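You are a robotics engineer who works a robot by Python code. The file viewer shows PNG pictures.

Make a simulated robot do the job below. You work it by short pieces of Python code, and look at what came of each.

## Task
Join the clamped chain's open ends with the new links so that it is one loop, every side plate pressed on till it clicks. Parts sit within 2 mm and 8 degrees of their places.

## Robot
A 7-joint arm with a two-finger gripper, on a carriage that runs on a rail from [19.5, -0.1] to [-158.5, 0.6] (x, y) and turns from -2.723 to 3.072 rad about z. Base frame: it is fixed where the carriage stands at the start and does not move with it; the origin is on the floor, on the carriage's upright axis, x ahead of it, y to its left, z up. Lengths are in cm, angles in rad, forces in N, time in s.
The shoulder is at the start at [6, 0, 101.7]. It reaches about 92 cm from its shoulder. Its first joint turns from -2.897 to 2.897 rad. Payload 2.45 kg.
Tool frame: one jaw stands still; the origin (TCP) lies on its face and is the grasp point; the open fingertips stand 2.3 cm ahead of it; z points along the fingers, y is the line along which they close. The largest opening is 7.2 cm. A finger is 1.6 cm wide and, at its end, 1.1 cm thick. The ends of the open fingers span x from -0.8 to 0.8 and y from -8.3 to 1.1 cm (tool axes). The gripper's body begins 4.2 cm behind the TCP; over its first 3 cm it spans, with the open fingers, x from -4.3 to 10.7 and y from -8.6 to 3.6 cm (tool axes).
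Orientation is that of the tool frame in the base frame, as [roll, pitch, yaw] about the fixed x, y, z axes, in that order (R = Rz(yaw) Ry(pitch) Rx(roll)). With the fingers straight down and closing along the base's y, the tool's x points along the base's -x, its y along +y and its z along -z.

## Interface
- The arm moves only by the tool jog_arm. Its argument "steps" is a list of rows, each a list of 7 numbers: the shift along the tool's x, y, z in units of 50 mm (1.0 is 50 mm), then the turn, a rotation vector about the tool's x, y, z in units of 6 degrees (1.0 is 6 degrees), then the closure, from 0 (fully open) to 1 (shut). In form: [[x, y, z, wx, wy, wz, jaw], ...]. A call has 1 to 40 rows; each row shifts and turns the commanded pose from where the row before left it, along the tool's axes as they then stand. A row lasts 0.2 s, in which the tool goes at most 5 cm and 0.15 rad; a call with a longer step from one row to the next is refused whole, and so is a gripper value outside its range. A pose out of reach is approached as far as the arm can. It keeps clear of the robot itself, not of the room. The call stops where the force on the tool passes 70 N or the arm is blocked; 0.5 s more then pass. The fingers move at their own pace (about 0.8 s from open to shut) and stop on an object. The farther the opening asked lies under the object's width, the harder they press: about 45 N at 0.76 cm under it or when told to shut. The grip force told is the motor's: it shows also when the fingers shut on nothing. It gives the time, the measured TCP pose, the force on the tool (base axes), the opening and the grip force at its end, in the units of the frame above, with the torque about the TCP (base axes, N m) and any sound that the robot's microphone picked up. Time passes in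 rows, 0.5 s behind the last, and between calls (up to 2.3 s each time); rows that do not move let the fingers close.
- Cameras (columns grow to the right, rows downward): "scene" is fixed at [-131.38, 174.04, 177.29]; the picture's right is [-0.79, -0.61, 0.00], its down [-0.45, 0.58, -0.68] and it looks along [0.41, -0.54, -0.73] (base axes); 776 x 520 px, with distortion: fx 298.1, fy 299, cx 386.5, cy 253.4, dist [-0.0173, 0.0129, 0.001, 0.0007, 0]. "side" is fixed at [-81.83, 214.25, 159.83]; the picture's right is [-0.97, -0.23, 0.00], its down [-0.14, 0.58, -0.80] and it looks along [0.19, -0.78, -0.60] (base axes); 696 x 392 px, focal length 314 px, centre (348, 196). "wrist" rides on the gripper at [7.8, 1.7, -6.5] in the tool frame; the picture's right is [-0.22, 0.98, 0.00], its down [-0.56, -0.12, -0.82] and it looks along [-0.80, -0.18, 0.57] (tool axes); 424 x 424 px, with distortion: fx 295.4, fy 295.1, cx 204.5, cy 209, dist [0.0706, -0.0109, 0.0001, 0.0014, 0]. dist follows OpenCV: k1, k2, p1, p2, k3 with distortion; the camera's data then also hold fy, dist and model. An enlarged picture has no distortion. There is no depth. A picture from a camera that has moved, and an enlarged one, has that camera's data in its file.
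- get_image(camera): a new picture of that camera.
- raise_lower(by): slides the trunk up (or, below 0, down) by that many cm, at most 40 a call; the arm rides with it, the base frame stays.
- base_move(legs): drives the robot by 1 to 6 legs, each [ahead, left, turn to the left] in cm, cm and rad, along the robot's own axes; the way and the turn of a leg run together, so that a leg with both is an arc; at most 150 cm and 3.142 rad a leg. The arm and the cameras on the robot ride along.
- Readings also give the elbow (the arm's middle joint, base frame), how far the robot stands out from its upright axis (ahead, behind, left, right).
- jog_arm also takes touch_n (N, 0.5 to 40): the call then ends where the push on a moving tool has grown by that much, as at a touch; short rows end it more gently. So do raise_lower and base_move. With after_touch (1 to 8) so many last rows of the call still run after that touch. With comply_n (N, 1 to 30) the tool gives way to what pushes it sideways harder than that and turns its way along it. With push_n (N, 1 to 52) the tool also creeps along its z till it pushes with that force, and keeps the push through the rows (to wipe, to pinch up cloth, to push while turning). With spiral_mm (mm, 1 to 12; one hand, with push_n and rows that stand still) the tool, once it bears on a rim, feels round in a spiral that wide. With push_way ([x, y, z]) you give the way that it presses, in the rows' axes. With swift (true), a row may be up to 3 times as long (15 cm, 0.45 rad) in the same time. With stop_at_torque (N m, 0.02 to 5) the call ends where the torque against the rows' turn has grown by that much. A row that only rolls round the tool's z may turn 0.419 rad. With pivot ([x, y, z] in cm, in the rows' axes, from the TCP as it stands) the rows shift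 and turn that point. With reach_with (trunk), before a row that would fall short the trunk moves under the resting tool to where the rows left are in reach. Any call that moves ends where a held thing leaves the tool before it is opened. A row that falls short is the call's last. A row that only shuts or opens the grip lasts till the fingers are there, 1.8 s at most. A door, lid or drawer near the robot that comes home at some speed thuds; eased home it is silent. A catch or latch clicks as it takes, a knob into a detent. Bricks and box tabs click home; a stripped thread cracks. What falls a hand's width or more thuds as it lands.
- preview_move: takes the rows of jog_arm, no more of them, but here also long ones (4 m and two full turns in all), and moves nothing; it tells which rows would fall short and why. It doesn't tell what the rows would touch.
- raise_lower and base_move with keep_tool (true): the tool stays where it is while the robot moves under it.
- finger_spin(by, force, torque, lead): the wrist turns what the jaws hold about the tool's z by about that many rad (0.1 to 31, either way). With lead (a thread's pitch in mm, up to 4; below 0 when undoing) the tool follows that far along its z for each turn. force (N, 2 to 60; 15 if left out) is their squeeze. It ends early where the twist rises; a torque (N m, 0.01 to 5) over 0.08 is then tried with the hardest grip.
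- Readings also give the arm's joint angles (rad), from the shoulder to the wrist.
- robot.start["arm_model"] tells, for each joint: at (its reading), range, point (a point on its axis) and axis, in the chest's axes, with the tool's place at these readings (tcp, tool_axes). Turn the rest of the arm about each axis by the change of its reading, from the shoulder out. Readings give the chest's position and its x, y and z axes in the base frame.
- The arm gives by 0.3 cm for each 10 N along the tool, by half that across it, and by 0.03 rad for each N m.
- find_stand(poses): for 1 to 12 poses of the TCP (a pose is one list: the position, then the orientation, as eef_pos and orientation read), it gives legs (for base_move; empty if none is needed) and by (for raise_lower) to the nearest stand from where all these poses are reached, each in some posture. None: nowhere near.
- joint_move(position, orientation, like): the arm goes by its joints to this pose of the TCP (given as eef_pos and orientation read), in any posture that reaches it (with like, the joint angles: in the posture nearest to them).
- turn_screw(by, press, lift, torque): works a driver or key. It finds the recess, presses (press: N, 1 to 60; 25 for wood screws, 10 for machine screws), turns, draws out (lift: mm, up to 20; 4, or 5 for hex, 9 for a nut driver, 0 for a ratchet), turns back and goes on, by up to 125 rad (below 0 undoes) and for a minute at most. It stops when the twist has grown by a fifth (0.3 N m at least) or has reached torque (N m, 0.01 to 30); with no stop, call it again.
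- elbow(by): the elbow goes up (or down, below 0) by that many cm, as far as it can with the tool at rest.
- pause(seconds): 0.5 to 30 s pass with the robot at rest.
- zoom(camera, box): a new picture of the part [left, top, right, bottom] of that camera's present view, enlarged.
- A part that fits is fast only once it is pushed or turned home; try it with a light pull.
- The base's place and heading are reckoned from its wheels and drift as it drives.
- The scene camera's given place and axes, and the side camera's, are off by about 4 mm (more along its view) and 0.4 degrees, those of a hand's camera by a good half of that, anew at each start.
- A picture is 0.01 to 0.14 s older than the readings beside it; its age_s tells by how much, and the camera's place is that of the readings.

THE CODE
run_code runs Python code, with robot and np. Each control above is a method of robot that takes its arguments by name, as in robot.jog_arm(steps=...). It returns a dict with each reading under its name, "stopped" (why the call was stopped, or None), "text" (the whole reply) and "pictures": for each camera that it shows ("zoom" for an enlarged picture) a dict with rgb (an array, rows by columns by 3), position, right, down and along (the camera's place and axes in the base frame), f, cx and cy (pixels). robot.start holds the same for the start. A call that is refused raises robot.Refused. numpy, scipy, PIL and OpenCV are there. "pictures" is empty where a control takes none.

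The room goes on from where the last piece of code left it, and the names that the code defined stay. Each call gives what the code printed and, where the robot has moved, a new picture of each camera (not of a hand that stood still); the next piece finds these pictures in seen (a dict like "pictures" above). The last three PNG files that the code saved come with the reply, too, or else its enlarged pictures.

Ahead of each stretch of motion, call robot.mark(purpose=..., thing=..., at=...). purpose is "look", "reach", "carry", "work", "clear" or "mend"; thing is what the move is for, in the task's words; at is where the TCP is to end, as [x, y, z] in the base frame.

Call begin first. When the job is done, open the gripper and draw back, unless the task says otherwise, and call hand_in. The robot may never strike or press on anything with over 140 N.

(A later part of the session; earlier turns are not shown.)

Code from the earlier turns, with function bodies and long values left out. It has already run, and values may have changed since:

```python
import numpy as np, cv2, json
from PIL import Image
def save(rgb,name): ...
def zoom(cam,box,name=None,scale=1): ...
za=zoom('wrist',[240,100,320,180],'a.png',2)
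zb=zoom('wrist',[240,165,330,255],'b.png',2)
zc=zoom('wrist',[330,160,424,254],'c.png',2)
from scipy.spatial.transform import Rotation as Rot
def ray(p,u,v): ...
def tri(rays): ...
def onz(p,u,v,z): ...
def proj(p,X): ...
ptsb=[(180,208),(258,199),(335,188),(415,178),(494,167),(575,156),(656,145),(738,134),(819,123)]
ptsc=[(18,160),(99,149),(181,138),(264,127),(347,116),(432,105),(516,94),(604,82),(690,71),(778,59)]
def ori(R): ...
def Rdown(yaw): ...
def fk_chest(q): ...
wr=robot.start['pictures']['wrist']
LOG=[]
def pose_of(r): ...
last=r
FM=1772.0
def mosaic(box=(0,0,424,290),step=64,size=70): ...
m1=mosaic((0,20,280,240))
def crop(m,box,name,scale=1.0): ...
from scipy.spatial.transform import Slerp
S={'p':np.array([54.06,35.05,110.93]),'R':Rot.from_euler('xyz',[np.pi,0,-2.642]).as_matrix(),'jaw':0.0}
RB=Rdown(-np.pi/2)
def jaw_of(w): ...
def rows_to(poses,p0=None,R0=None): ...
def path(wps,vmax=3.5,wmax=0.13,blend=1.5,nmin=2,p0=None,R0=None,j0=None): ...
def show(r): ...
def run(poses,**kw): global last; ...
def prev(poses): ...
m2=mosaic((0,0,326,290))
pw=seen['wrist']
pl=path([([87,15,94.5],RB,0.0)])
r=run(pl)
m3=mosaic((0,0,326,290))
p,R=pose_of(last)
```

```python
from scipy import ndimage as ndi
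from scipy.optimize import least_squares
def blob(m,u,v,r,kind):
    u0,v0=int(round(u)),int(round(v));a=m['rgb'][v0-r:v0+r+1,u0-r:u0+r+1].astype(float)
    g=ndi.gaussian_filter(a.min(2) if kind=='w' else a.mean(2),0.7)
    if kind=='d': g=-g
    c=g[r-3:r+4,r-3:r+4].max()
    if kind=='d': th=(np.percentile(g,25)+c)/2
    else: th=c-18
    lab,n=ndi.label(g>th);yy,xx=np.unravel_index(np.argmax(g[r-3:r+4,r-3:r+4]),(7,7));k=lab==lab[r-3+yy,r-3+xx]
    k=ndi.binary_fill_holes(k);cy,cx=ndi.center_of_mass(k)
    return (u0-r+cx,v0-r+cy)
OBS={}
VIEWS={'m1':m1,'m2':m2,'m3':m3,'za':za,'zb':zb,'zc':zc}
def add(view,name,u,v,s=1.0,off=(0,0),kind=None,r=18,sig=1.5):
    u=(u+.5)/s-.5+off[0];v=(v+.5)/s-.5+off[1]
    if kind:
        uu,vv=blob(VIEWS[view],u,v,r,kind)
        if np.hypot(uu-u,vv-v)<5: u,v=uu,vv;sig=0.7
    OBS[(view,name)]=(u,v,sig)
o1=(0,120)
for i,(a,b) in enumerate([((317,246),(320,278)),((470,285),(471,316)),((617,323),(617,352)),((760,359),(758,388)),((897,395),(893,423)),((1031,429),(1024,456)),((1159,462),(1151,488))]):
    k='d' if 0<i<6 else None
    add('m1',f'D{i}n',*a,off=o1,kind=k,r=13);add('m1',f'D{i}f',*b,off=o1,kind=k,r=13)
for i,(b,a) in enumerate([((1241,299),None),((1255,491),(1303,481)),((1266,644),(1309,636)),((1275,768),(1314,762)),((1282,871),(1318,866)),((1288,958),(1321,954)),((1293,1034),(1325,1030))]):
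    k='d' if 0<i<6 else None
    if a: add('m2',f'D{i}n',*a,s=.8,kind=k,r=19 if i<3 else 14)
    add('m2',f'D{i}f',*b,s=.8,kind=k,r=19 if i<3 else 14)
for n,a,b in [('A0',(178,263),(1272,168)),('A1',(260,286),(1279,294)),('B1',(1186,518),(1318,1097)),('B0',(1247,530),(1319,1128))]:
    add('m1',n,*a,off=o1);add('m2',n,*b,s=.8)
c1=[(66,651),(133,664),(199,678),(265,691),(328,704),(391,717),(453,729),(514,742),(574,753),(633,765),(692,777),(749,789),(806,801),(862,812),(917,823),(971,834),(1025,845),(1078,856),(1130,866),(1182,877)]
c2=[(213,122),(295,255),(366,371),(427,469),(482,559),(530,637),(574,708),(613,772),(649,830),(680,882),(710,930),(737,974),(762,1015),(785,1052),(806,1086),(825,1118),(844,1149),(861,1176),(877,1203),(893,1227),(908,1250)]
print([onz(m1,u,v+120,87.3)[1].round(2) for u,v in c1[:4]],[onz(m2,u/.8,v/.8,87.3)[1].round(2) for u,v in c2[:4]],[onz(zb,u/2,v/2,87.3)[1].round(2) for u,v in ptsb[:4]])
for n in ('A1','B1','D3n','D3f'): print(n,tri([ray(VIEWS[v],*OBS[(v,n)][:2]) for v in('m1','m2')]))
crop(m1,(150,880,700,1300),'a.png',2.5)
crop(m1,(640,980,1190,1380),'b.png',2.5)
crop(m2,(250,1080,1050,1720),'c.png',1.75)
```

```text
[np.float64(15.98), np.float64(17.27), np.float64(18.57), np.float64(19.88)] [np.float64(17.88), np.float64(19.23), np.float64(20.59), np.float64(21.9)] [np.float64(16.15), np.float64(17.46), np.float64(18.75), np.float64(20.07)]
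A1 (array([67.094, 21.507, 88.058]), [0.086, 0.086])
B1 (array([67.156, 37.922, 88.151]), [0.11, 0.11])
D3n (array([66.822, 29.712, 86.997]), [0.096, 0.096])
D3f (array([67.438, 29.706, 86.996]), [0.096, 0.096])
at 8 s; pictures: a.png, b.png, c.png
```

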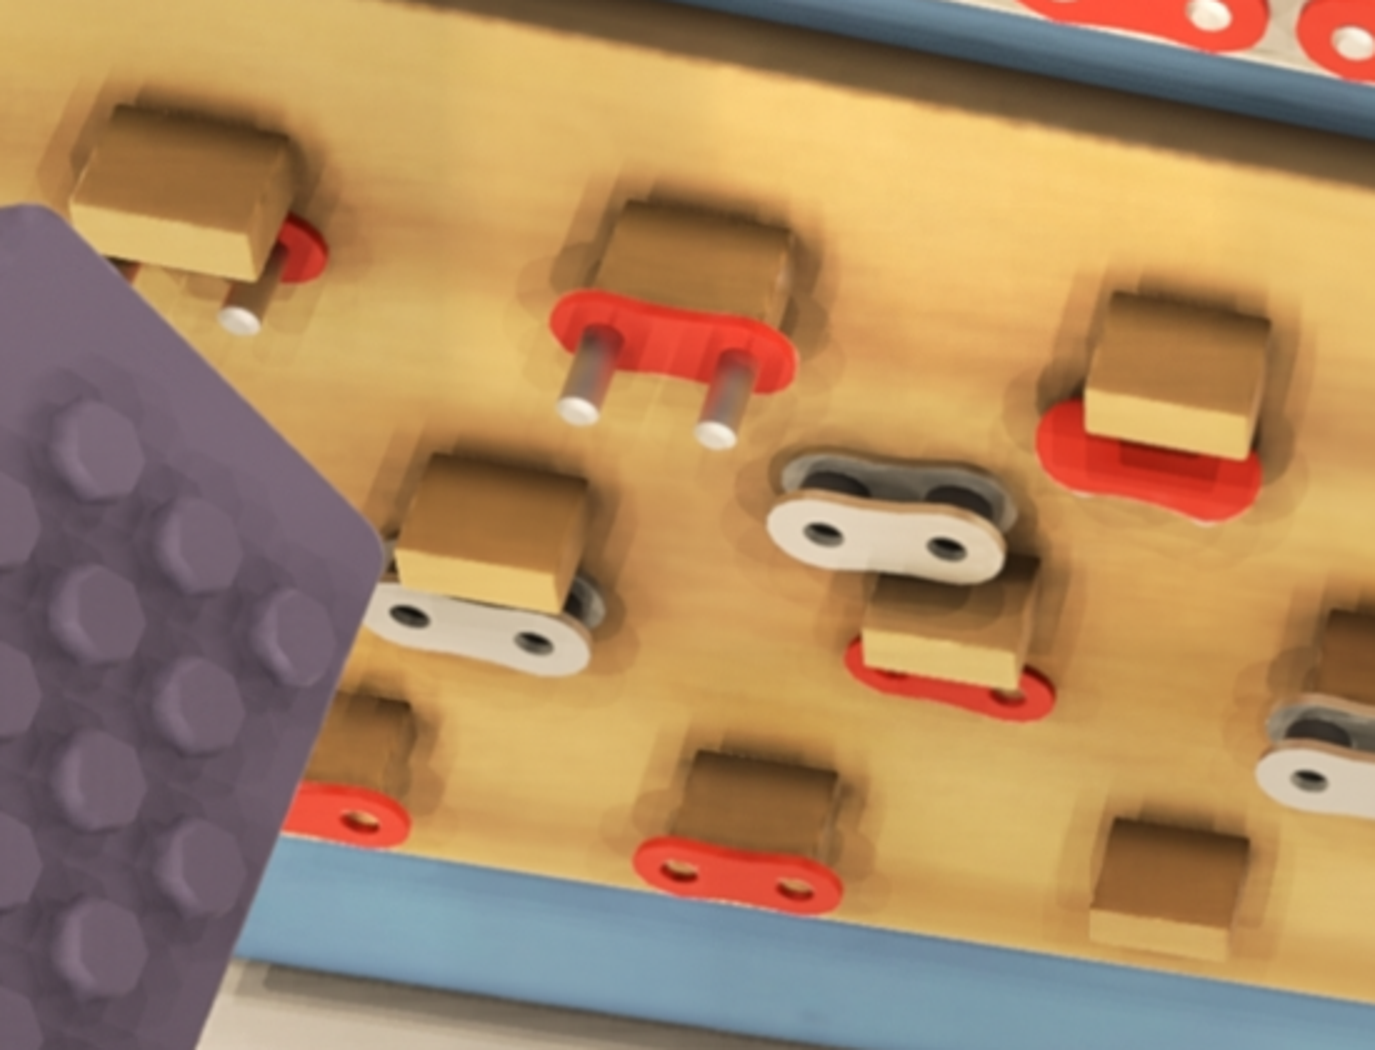

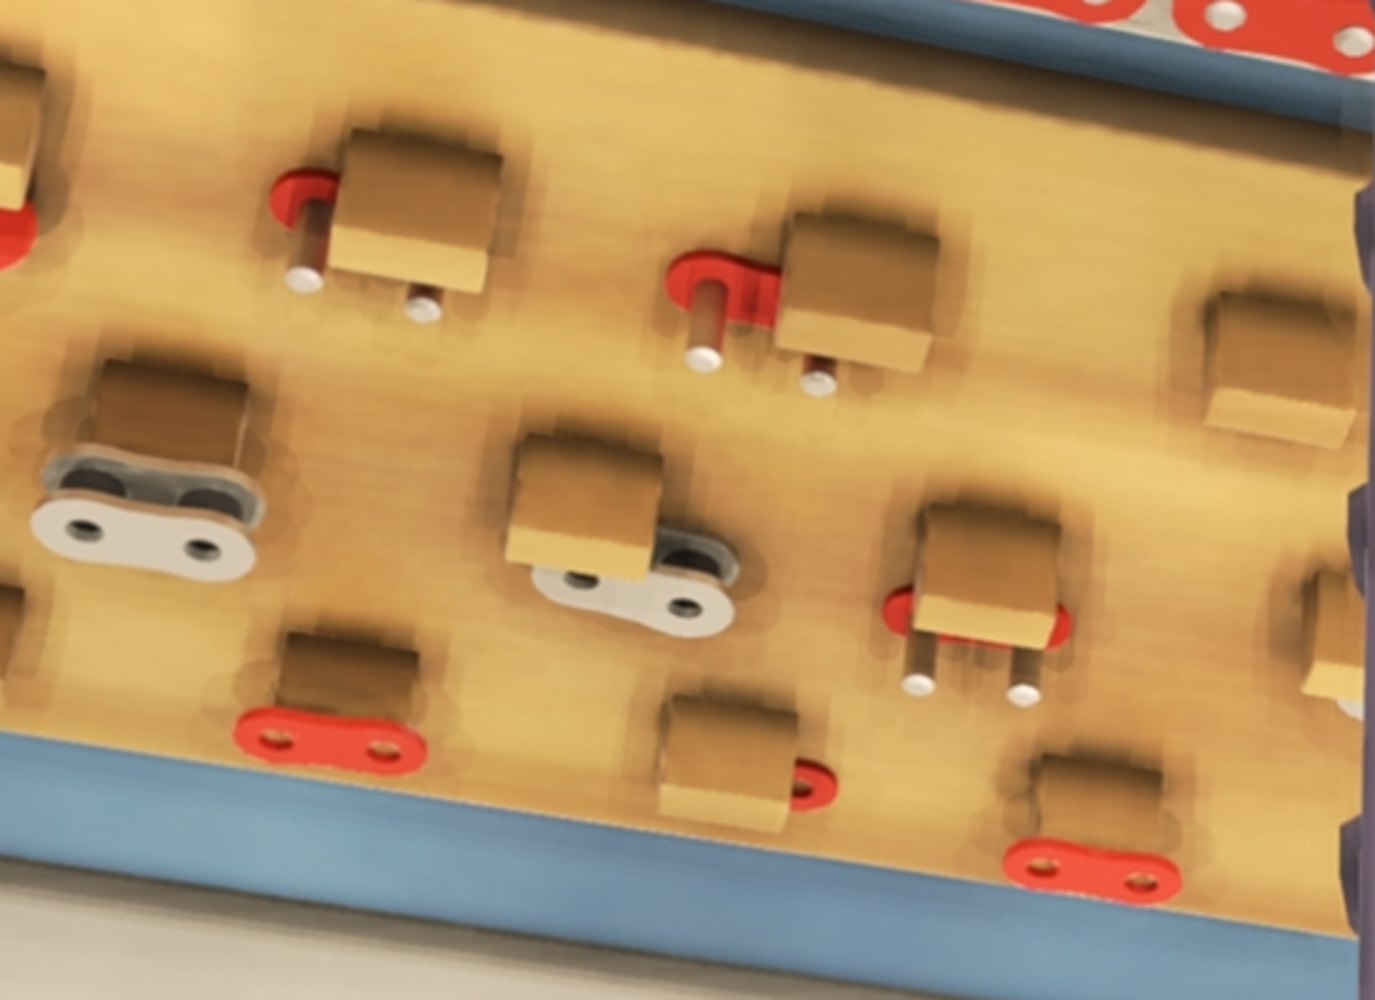

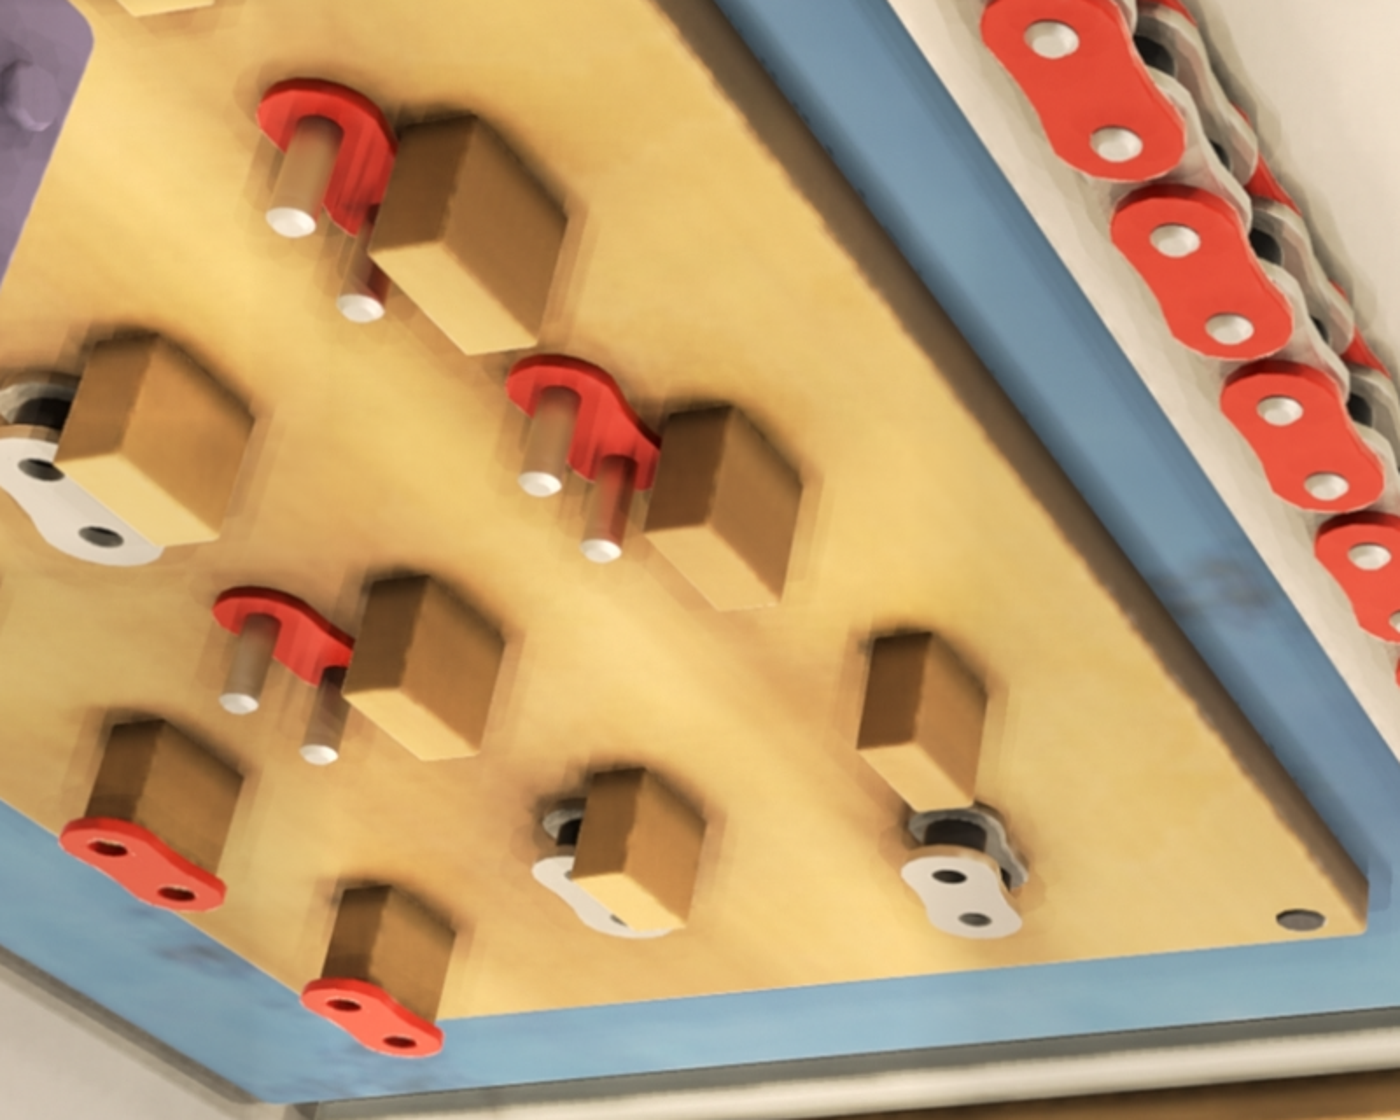

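```python
for i,(u,v) in enumerate(c1): add('m1',f'C{i}',u,v,off=o1)
for i,(u,v) in enumerate(c2): add('m2',f'C{i+1}',u,v,s=.8)
for i,(u,v) in enumerate(ptsb): add('zb',f'C{i}',u,v,s=2)
for i,(u,v) in enumerate(ptsc): add('zc',f'C{i+8}',u,v,s=2)
def addall(view,d,**kw):
    for n,(u,v) in d.items(): add(view,n,u,v,**kw)
addall('m1',dict(P1b=(240,320),P2a=(578,409),P2b=(715,435),I2a=(409,616),I2b=(534,643),I3a=(822,534),I3b=(946,548),S2b=(361,821),S3a=(679,868),S3b=(795,888),
 a1_tnm=(71,204),a1_tnp=(247,236),a1_tfp=(253,281),a1_bnm=(116,105),a1_bnp=(289,137),a3_tnm=(1085,392),a3_tnp=(1247,422),a3_tfm=(1087,433),a3_tfp=(1247,459),a3_bnm=(1112,293),a3_bnp=(1270,319),
 b2_tnm=(396,540),b2_tnp=(558,574),b2_tfm=(403,581),b2_tfp=(560,611),b3_tnm=(863,623),b3_tnp=(1015,654),b3_tfm=(866,667),b3_tfp=(1016,688),c4_tnm=(1092,904),c4_tnp=(1227,925),c4_tfm=(1090,941),c4_tfp=(1226,959)),s=2.5,off=(150,880))
addall('m1',dict(P4a=(303,279),P4b=(423,308),P5a=(702,358),P5b=(818,382),I4a=(85,530),I4b=(202,549),I5b=(685,607),P6a=(917,685),P6b=(1023,694),S5a=(276,739),S5b=(383,750),S7a=(1042,866),S7b=(1140,882),S6b=(800,785),
 a4_tnm=(332,226),a4_tnp=(488,253),a4_tfm=(330,267),a4_tfp=(483,293),a4_bnm=(352,129),a4_bnp=(502,155),a5_tnm=(779,312),a5_tnp=(929,335),a5_tfm=(776,347),a5_tfp=(921,371),a5_bnm=(794,213),a5_bnp=(938,237),
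 a6_tnm=(1211,391),a6_tnp=(1355,412),a6_tfm=(1205,425),a6_tfp=(1342,446),a6_bnm=(1215,292),b5_tnm=(511,526),b5_tnp=(654,543),b5_tfm=(507,563),b5_tfp=(646,579),b5_bnm=(524,434),b5_bnp=(661,455),
 b6_tnm=(918,594),b6_tnp=(1055,614),b6_tfm=(914,628),b6_tfp=(1047,647),b6_bnm=(928,504),b6_bnp=(1060,523),c6_tnm=(660,783),c6_tnp=(789,798),c6_tfm=(660,817),c6_tfp=(785,831)),s=2.5,off=(640,980))
addall('m2',dict(P4a=(290,220),P4b=(360,307),P5a=(540,483),P5b=(600,549),P6a=(238,702),P6b=(319,753),I5a=(38,469),I5b=(102,537),S7a=(107,848),S7b=(176,894),S8a=(343,1005),S8b=(399,1042),I6a=(949,877),I6b=(974,919),I7b=(622,918),
 a4_tnm=(442,242),a4_tfm=(370,251),a4_tfp=(469,355),a4_tnp=(538,346),a4_bnm=(473,114),a4_bnp=(568,213),a5_tnm=(706,521),a5_tfm=(644,528),a5_tfp=(720,610),a5_tnp=(779,604),a5_bnm=(729,404),a5_bnp=(802,485),
 a6_tnm=(910,742),a6_tfm=(857,748),a6_tfp=(918,812),a6_tnp=(974,806),a6_bnm=(931,631),b5_tnm=(121,455),b5_tfm=(53,463),b5_tfp=(157,547),b5_tnp=(219,539),b5_bnm=(158,333),b5_bnp=(253,418),
 b6_tnm=(402,686),b6_tfm=(343,693),b6_tfp=(424,760),b6_tnp=(478,754),b6_bnm=(427,574),b6_bnp=(503,643),b7_tnm=(622,870),b7_tfm=(573,876),b7_tfp=(638,932),b7_tnp=(685,927)),s=1.75,off=(250,1080))
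addall('m2',dict(P2b=(35,703),a3_tnm=(240,800),a3_tfm=(201,806),a3_tfp=(262,870),a3_tnp=(300,866),a3_bnm=(258,738),a3_bnp=(318,806)),s=.8,sig=3)
addall('m3',dict(I1a=(1347,42),I1b=(1390,192),P1a=(1355,522),P1b=(1371,623),P2a=(1521,931),P2b=(1521,998),S1a=(788,284),S1b=(861,401),S2a=(604,704),S2b=(655,792),S3a=(771,980),S3b=(807,1039),I2a=(937,744),I2b=(958,823),S4a=(1019,972),S4b=(1030,1028),
 P4a=(1456,1228),P4b=(1450,1266),P5a=(1457,1342),P5b=(1456,1372),S5a=(984,1310),S5b=(1008,1342),S6a=(976,1375),S6b=(1006,1398),S7a=(1091,1506),S7b=(1103,1527),I6a=(1461,1514),I6b=(1455,1533),
 a1_tfm=(1463,521),a1_tnm=(1533,512),a1_tnp=(1535,639),a1_tfp=(1470,650),a1_bnm=(1514,427),b1_tfm=(931,400),b1_tnm=(1003,388),b1_tnp=(1044,533),b1_tfp=(979,545),c1_tfm=(304,257),c1_tnm=(376,241),c1_tnp=(473,414),c1_tfp=(407,427),
 a3_tfm=(1488,1091),a3_tnm=(1535,1086),a3_tnp=(1535,1136),a3_tfp=(1492,1140),a4_tfm=(1495,1243),a4_tnm=(1536,1240),a4_tnp=(1535,1283),a4_tfp=(1497,1286),c4_tfm=(866,1160),c4_tnm=(908,1156),c4_tnp=(938,1208),c4_tfp=(897,1213)),s=.9,sig=2)
addall('zb',dict(P1a=(241,425),P1b=(309,414),P2a=(521,411),P2b=(594,405),I3a=(590,433),I3b=(659,422),I2a=(359,536),I2b=(424,530),S1a=(107,533),S2a=(273,650),S2b=(335,644),S3a=(499,626),S3b=(562,620),S4a=(599,490),I1b=(88,411)),s=2,sig=1)
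addall('zc',dict(P4a=(208,351),P4b=(279,346),P5a=(451,325),P5b=(525,318),I4a=(86,516),I4b=(154,510),I5b=(409,461),P6a=(567,466),P6b=(637,455),S5a=(163,595),S5b=(227,586),S7a=(649,549),S7b=(717,542)),s=2,sig=1)
addall('za',dict(A0=(465,378),A1=(574,357)),s=2,sig=1)
def camR(m):
    A=np.stack([m['right'],m['down'],m['along']],1);U,_,Vt=np.linalg.svd(A);return U@Vt
def withpose(m,C,Rc):
    o=dict(m);o.update(position=C,right=Rc[:,0],down=Rc[:,1],along=Rc[:,2]);return o
def BA():
    grp={'za':'s','zb':'s','zc':'s'};G=sorted({grp.get(v,v) for v in VIEWS})
    names=sorted({n for (_,n) in OBS if len({grp.get(v,v) for (v,k) in OBS if k==n})>1})
    X0=np.array([tri([ray(VIEWS[v],*OBS[(v,k)][:2]) for (v,k) in OBS if k==n])[0] for n in names]);idx={n:i for i,n in enumerate(names)}
    per={v:(np.array([idx[k] for (w,k) in OBS if w==v and k in idx]),np.array([OBS[(w,k)] for (w,k) in OBS if w==v and k in idx])) for v in VIEWS}
    def cams(x):
        out={}
        for v,m in VIEWS.items():
            g=G.index(grp.get(v,v));d=x[6+6*g:12+6*g];R0=camR(m)
            out[v]=withpose(m,m['position']+R0@x[:3]+d[:3],Rot.from_rotvec(d[3:]).as_matrix()@R0@Rot.from_rotvec(x[3:6]).as_matrix())
        return out
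    def f(x):
        X=x[6+6*len(G):].reshape(-1,3);res=[x[:3]/0.2,x[3:6]/0.004];cs=cams(x)
        for g,n in enumerate(G):
            d=x[6+6*g:12+6*g];res+=[d[:3]/([.3,.3,.1] if n=='s' else .1),d[3:]/([.002,.002,.005] if n=='s' else .002)]
        for v,(ii,o) in per.items(): res.append(((proj(cs[v],X[ii])-o[:,:2])/o[:,2:]).ravel())
        res.append(np.array([(X[idx[f'C{i}'],2]-X[idx['C10'],2])/.01 for i in range(20)]))
        return np.concatenate(res)
    s=least_squares(f,np.r_[np.zeros(6+6*len(G)),X0.ravel()],loss='soft_l1')
    print('rms',np.sqrt(np.mean(s.fun**2)),'mount',s.x[:6]);print(G,s.x[6:6+6*len(G)].reshape(-1,6))
    return dict(zip(names,s.x[6+6*len(G):].reshape(-1,3))),cams(s.x)
X,CAM=BA()
for n in X: print(n,X[n])
print('pitch',np.linalg.norm(X['C19']-X['C1'])/18,np.linalg.norm(X['B1']-X['A1'])/13,np.linalg.norm(X['D6f']-X['D0f'])/12)
```

```text
rms 0.4680111283433481 mount [ 0.076 -0.044 -0.065 -0.    -0.002 -0.003]
['m1', 'm2', 'm3', 's'] [[-0.002  0.005  0.056  0.001 -0.001 -0.   ]
 [ 0.032 -0.065 -0.133 -0.001 -0.     0.   ]
 [-0.034  0.038  0.031  0.     0.    -0.   ]
 [ 0.037  0.144  0.001 -0.001  0.001 -0.   ]]
A0 [67.149 20.097 87.99 ]
A1 [67.146 21.38  87.974]
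B0 [67.205 39.145 87.972]
B1 [67.203 37.908 87.981]
C0 [76.891 16.242 87.956]
C1 [76.908 17.507 87.956]
C10 [76.938 28.967 87.956]
C11 [76.935 30.238 87.957]
C12 [76.942 31.512 87.957]
C13 [76.944 32.791 87.957]
C14 [76.944 34.052 87.957]
C15 [76.948 35.32  87.956]
C16 [76.965 36.591 87.955]
C17 [76.965 37.875 87.957]
C18 [76.962 39.13  87.955]
C19 [76.976 40.425 87.956]
C2 [76.909 18.788 87.957]
C3 [76.915 20.077 87.956]
C4 [76.913 21.326 87.955]
C5 [76.918 22.613 87.956]
C6 [76.921 23.875 87.955]
C7 [76.921 25.152 87.956]
C8 [76.922 26.421 87.957]
C9 [76.918 27.697 87.957]
D0f [67.467 21.987 86.871]
D1f [67.502 24.514 86.887]
D1n [66.843 24.538 86.863]
D2f [67.493 27.08  86.851]
D2n [66.864 27.084 86.859]
D3f [67.493 29.625 86.859]
D3n [66.876 29.629 86.857]
D4f [67.507 32.137 86.884]
D4n [66.89  32.172 86.851]
D5f [67.514 34.678 86.88 ]
D5n [66.898 34.715 86.843]
D6f [67.52  37.258 86.86 ]
D6n [66.9   37.262 86.86 ]
I1b [84.415 14.08  86.606]
I2a [90.05  19.08  86.609]
I2b [90.189 20.369 86.585]
I3a [87.282 23.553 86.606]
I3b [87.134 24.832 86.628]
I4a [88.411 28.921 87.979]
I4b [88.392 30.182 88.011]
I5b [89.974 35.611 86.592]
I6a [85.091 45.051 86.573]
I6b [85.288 46.252 86.588]
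P1a [85.016 16.946 86.974]
P1b [84.966 18.219 86.942]
P2a [83.663 21.879 88.328]
P2b [83.678 23.152 88.336]
P4a [84.649 30.857 86.962]
P4b [84.803 32.137 86.954]
P5a [84.8   35.133 86.948]
P5b [84.878 36.412 86.94 ]
P6a [90.272 38.486 86.941]
P6b [90.106 39.728 86.953]
S1a [89.919 13.983 85.94 ]
S2a [93.13  17.121 87.349]
S2b [93.16  18.417 87.353]
S3a [93.161 21.831 87.338]
S3b [93.162 23.111 87.351]
S4a [90.416 23.978 85.95 ]
S5a [92.987 31.182 87.35 ]
S5b [92.892 32.443 87.353]
S6b [94.436 37.647 85.92 ]
S7a [93.249 40.648 87.34 ]
S7b [93.252 41.921 87.348]
a1_bnm [83.317 17.008 85.855]
a1_tfp [83.987 18.567 87.226]
a1_tnm [83.331 17.046 87.219]
a1_tnp [83.32  18.597 87.205]
a3_bnm [83.425 26.408 85.822]
a3_bnp [83.363 27.992 85.859]
a3_tfm [84.016 26.455 87.248]
a3_tfp [84.01  27.999 87.181]
a3_tnm [83.347 26.456 87.255]
a3_tnp [83.359 28.015 87.198]
a4_bnm [83.403 31.127 85.834]
a4_bnp [83.405 32.689 85.77 ]
a4_tfm [84.034 31.142 87.18 ]
a4_tfp [84.047 32.723 87.178]
a4_tnm [83.354 31.128 87.207]
a4_tnp [83.382 32.72  87.182]
a5_bnm [83.417 35.821 85.829]
a5_bnp [83.411 37.393 85.813]
a5_tfm [84.069 35.85  87.145]
a5_tfp [84.073 37.427 87.169]
a5_tnm [83.374 35.78  87.203]
a5_tnp [83.41  37.395 87.2  ]
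a6_bnm [83.387 40.487 85.853]
a6_tfm [84.099 40.592 87.152]
a6_tfp [84.077 42.141 87.173]
a6_tnm [83.434 40.504 87.2  ]
a6_tnp [83.393 42.11  87.196]
b5_bnm [88.061 33.438 85.873]
b5_bnp [88.111 35.011 85.826]
b5_tfm [88.769 33.486 87.196]
b5_tfp [88.782 35.067 87.171]
b5_tnm [88.022 33.456 87.228]
b5_tnp [88.109 35.07  87.166]
b6_bnm [88.117 38.148 85.839]
b6_bnp [88.142 39.729 85.814]
b6_tfm [88.784 38.202 87.16 ]
b6_tfp [88.801 39.786 87.151]
b6_tnm [88.031 38.117 87.21 ]
b6_tnp [88.115 39.74  87.174]
c4_tfm [93.499 26.382 87.194]
c4_tfp [93.524 27.956 87.191]
c4_tnm [92.818 26.414 87.18 ]
c4_tnp [92.822 27.957 87.184]
pitch 1.2732548894473814 1.2714060550445534 1.2725635183267558
at 8 s; pictures: none, as the robot has not moved
```

```python
def ortho(m,x0,x1,y0,y1,z,ppc=200):
    xs=np.arange(x0,x1,1/ppc);ys=np.arange(y1,y0,-1/ppc)
    G=np.stack([*np.meshgrid(xs,ys),np.full((len(ys),len(xs)),z)],-1).reshape(-1,3)
    uv=proj(m,G).reshape(len(ys),len(xs),2).astype(np.float32)
    return cv2.remap(m['rgb'],uv[...,0],uv[...,1],cv2.INTER_CUBIC)
def grid(img,x0,y1,ppc,st=0.5):
    img=img.copy();h,w=img.shape[:2]
    for x in np.arange(np.ceil(x0/st)*st,x0+w/ppc,st):
        u=int(round((x-x0)*ppc));cv2.line(img,(u,0),(u,8),(0,0,255),1);cv2.putText(img,f'{x:g}',(u-14,22),0,.4,(0,0,255),1)
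    for y in np.arange(np.floor(y1/st)*st,y1-h/ppc,-st):
        v=int(round((y1-y)*ppc));cv2.line(img,(0,v),(8,v),(0,0,255),1);cv2.putText(img,f'{y:g}',(10,v+4),0,.4,(0,0,255),1)
    return img
ims=[grid(ortho(CAM[v],x-.8,x+.8,y-1.5,y+1.5,z),x-.8,y+1.5,200) for v,x,y,z in [('m3',89.75,14.6,85.95),('m3',84.4,13.5,86.6),('m3',85,17.6,85.95),('m3',93.15,17.8,87.35),('m2',67.15,20.4,87.75)]]
save(np.hstack(ims),'a.png')
ims=[grid(ortho(CAM['m2'],66.2,68.2,20.5,25.5,z),66.2,25.5,200) for z in (86.82,86.95)]
save(np.hstack(ims),'b.png')
crop(m3,(1100,700,1500,1200),'f1.png',2);crop(m3,(0,900,400,1400),'f2.png',2)
save(np.hstack([np.array(Image.open('f2.png')),np.array(Image.open('f1.png'))]),'c.png')
```

```text
Traceback (most recent call last):
  File "code15", line 14, in <module>
    save(np.hstack(ims),'a.png')
         ~~~~~~~~~^^^^^
ValueError: all the input array dimensions except for the concatenation axis must match exactly, but along dimension 0, the array at index 0 has size 601 and the array at index 1 has size 600
at 8 s; pictures: none, as the robot has not moved
```

```python
def hst(ims):
    h=max(i.shape[0] for i in ims);return np.hstack([np.pad(i,((0,h-i.shape[0]),(0,4),(0,0))) for i in ims])
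save(hst(ims),'a.png')
ims=[grid(ortho(CAM['m2'],66.2,68.2,20.5,25.5,z),66.2,25.5,200) for z in (86.82,86.95)]
save(hst(ims),'b.png')
crop(m3,(1100,700,1500,1200),'f1.png',2);crop(m3,(0,900,400,1400),'f2.png',2)
save(hst([np.array(Image.open('f2.png')),np.array(Image.open('f1.png'))]),'c.png')
```

```text
at 8 s; pictures: f1.png, f2.png, c.png
```

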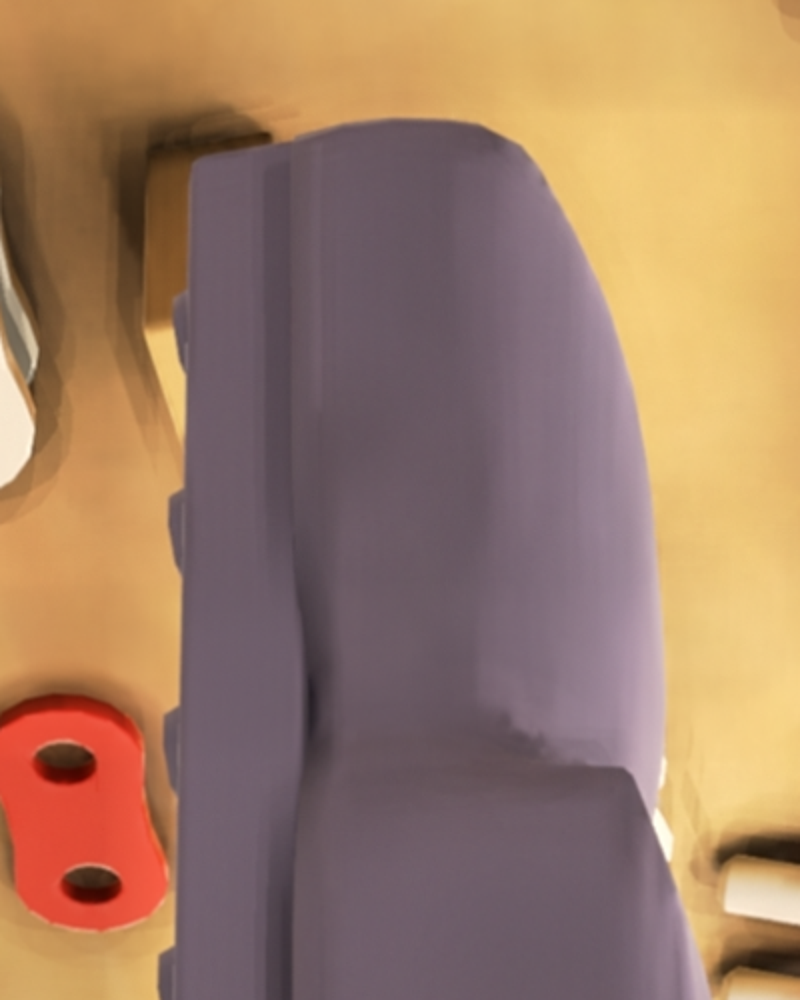

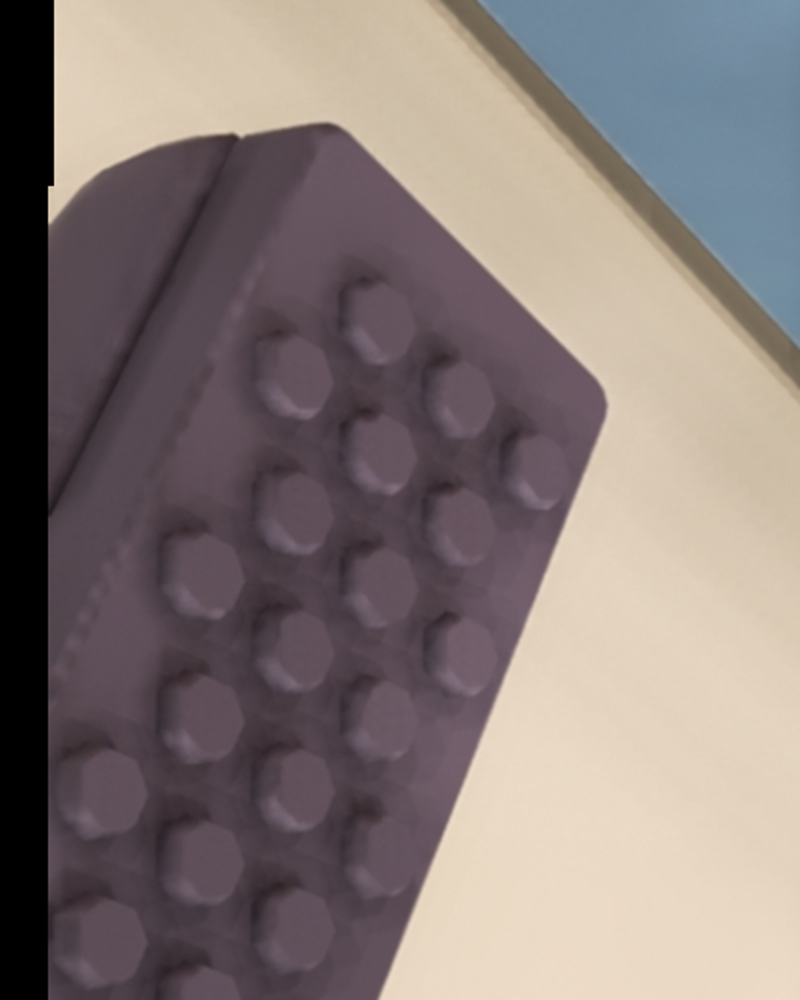

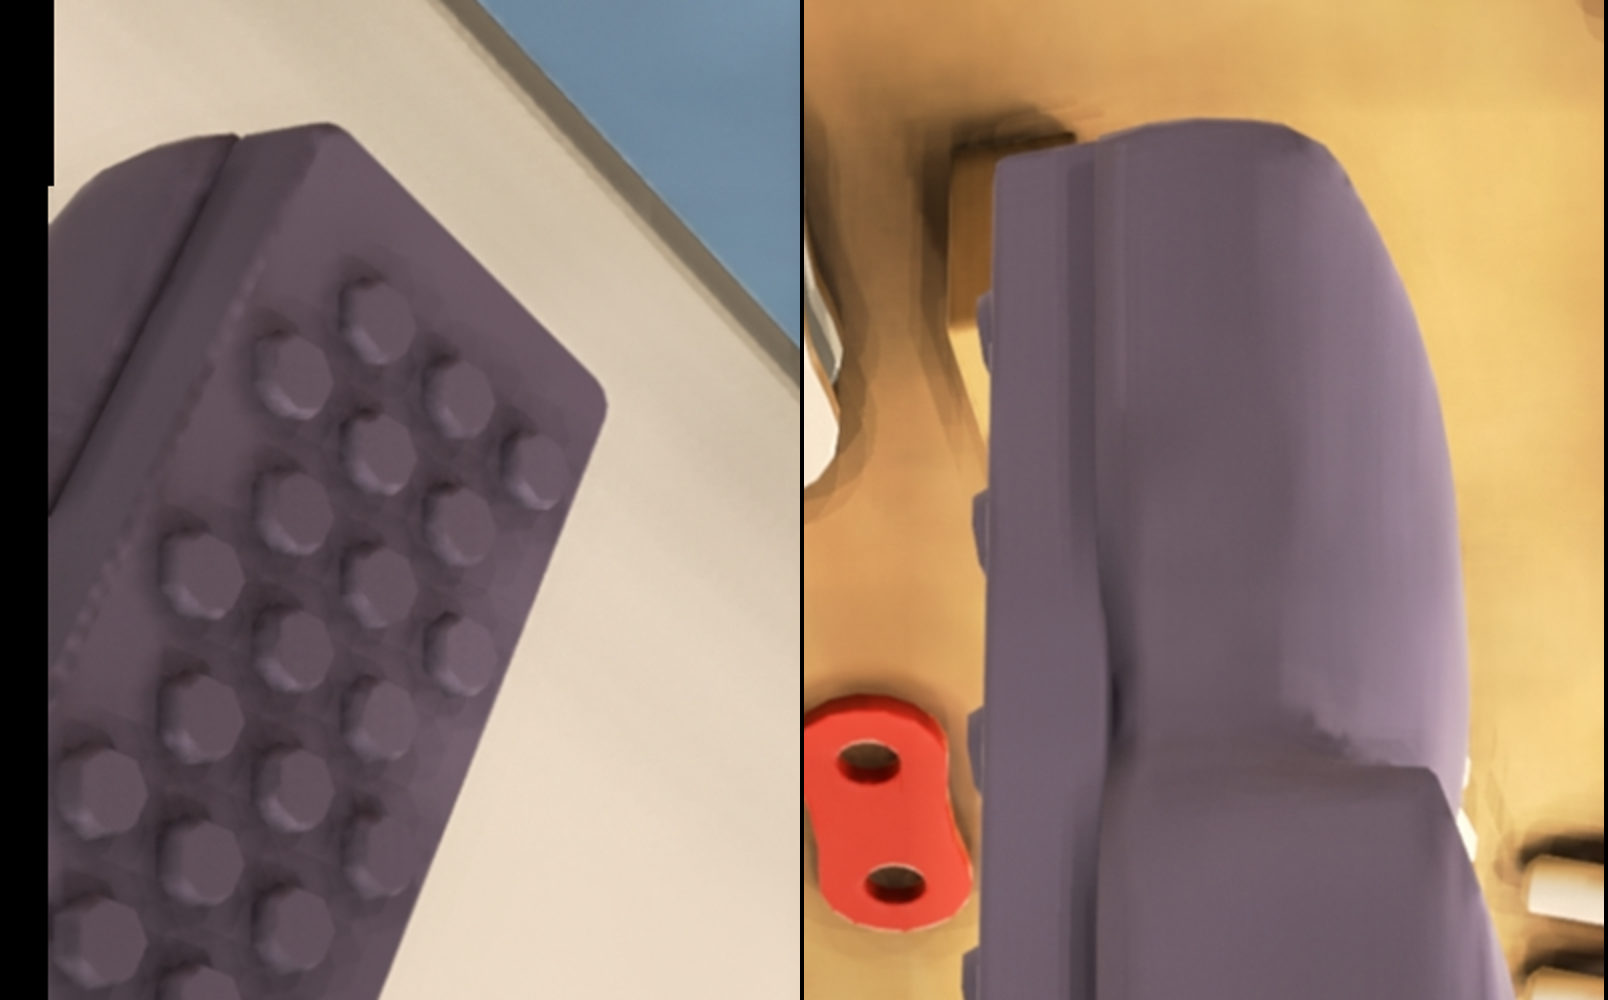

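View /workdir/runs/start0/a.png

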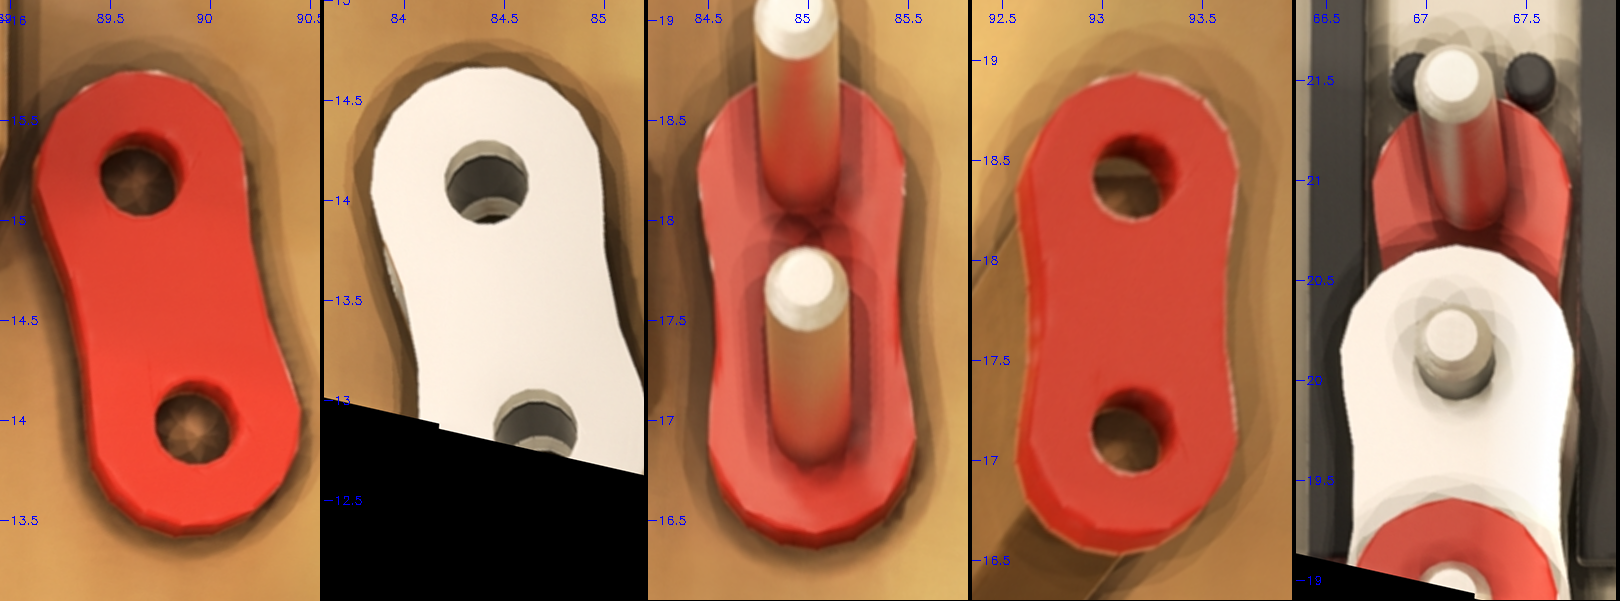

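View /workdir/runs/start0/b.png

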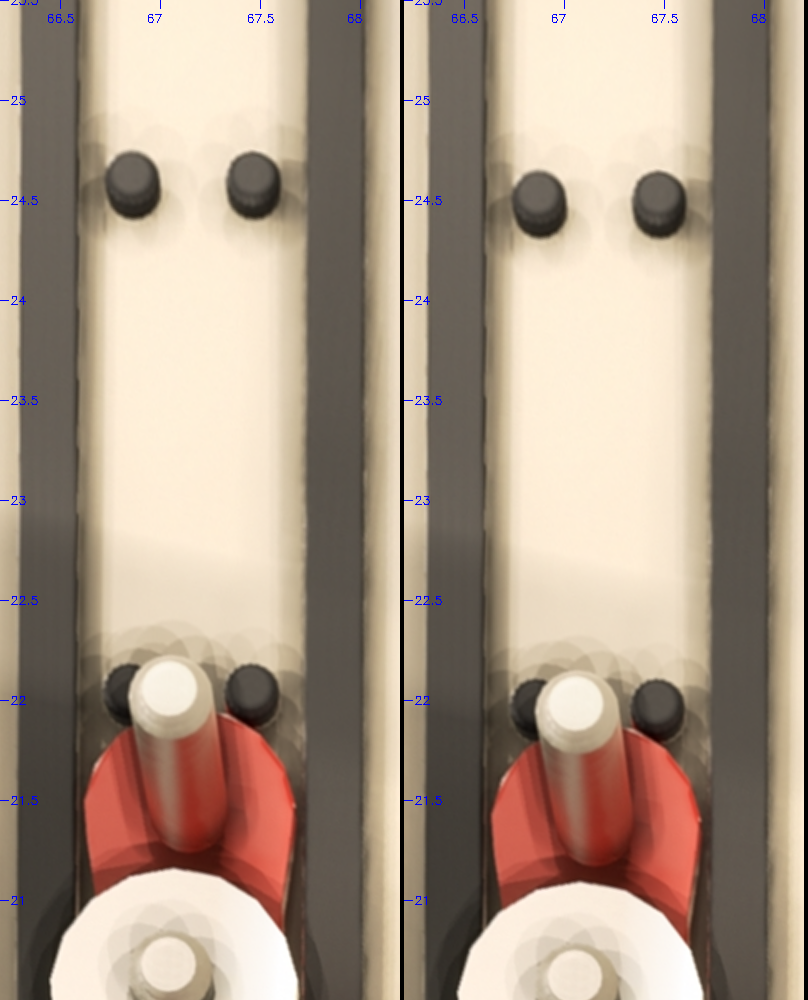

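```python
rel=[]
for m,rd in [(wr,robot.start),(m2,m2['rd']),(m3,m3['rd'])]:
    p,R=pose_of(rd);rel.append((R.T@(m['position']-p),R.T@camR(m)))
print([x[0] for x in rel])
Rtc=Rot.from_matrix([x[1] for x in rel]).mean().as_matrix();print(Rtc.T)
ptc=np.array([7.8,1.7,-6.5])
tcam=dict(position=ptc,right=Rtc[:,0],down=Rtc[:,1],along=Rtc[:,2],f=FM,cx=204.5*6,cy=209*6)
def onplane(c,u,v,ax,val):
    o,d=ray(c,u,v);return o+d*(val-o[ax])/d[ax]
print('moving near corner',onplane(tcam,167,956,1,-7.2),'far',onplane(tcam,306.5,1097,1,-7.2))
print('moving pad edge pts',onplane(tcam,25,900+700/2,1,-7.2),onplane(tcam,190,1399,1,-7.2))
for x in (0.8,):
    print('fixed corner',onplane(tcam,1195.5,780,0,x),'along edge',onplane(tcam,1188,1199,0,x),'pad back',onplane(tcam,1246,771,0,x),'outer',onplane(tcam,1350,765,0,.6),onplane(tcam,1430,1000,0,.6))
print(proj(tcam,np.array([[.8,0,2.3],[-.8,0,2.3],[.8,1.1,2.3],[.8,-7.2,2.3],[-.8,-7.2,2.3],[0,0,0]])))
# rectified view of the moving pad
xs=np.arange(-1.5,1.5,1/200);zs=np.arange(-2.5,3,1/200)
G=np.stack([np.tile(xs,len(zs)),np.full(len(xs)*len(zs),-7.2),np.repeat(zs,len(xs))],-1)
uv=proj(tcam,G).reshape(len(zs),len(xs),2).astype(np.float32)
im=cv2.remap(m3['rgb'],uv[...,0],uv[...,1],cv2.INTER_CUBIC)
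for x in(-.8,0,.8): cv2.line(im,(int((x+1.5)*200),0),(int((x+1.5)*200),1100),(0,255,0),1)
for z in(0,2.3): cv2.line(im,(0,int((z+2.5)*200)),(600,int((z+2.5)*200)),(0,255,0),1)
save(im,'a.png')
```

```text
[array([ 7.536,  1.475, -6.53 ]), array([ 7.802,  1.698, -6.649]), array([ 8.006,  1.471, -6.39 ])]
[[-0.218  0.976 -0.002]
 [-0.559 -0.126 -0.82 ]
 [-0.8   -0.178  0.573]]
moving near corner [ 0.882 -7.2    2.056] far [-0.619 -7.2    2.041]
moving pad edge pts [ 0.901 -7.2   -0.395] [-0.618 -7.2   -0.559]
fixed corner [ 0.8   -0.048  2.077] along edge [ 0.8   -0.058 -1.114] pad back [0.8   0.268 2.077] outer [0.6   0.88  2.206] [0.6   1.237 0.173]
[[1203.319  754.631]
 [1256.365  936.554]
 [1379.855  722.666]
 [ 187.318  938.599]
 [ 331.628 1085.839]
 [1232.467 1124.151]]
at 8 s; pictures: a.png
```

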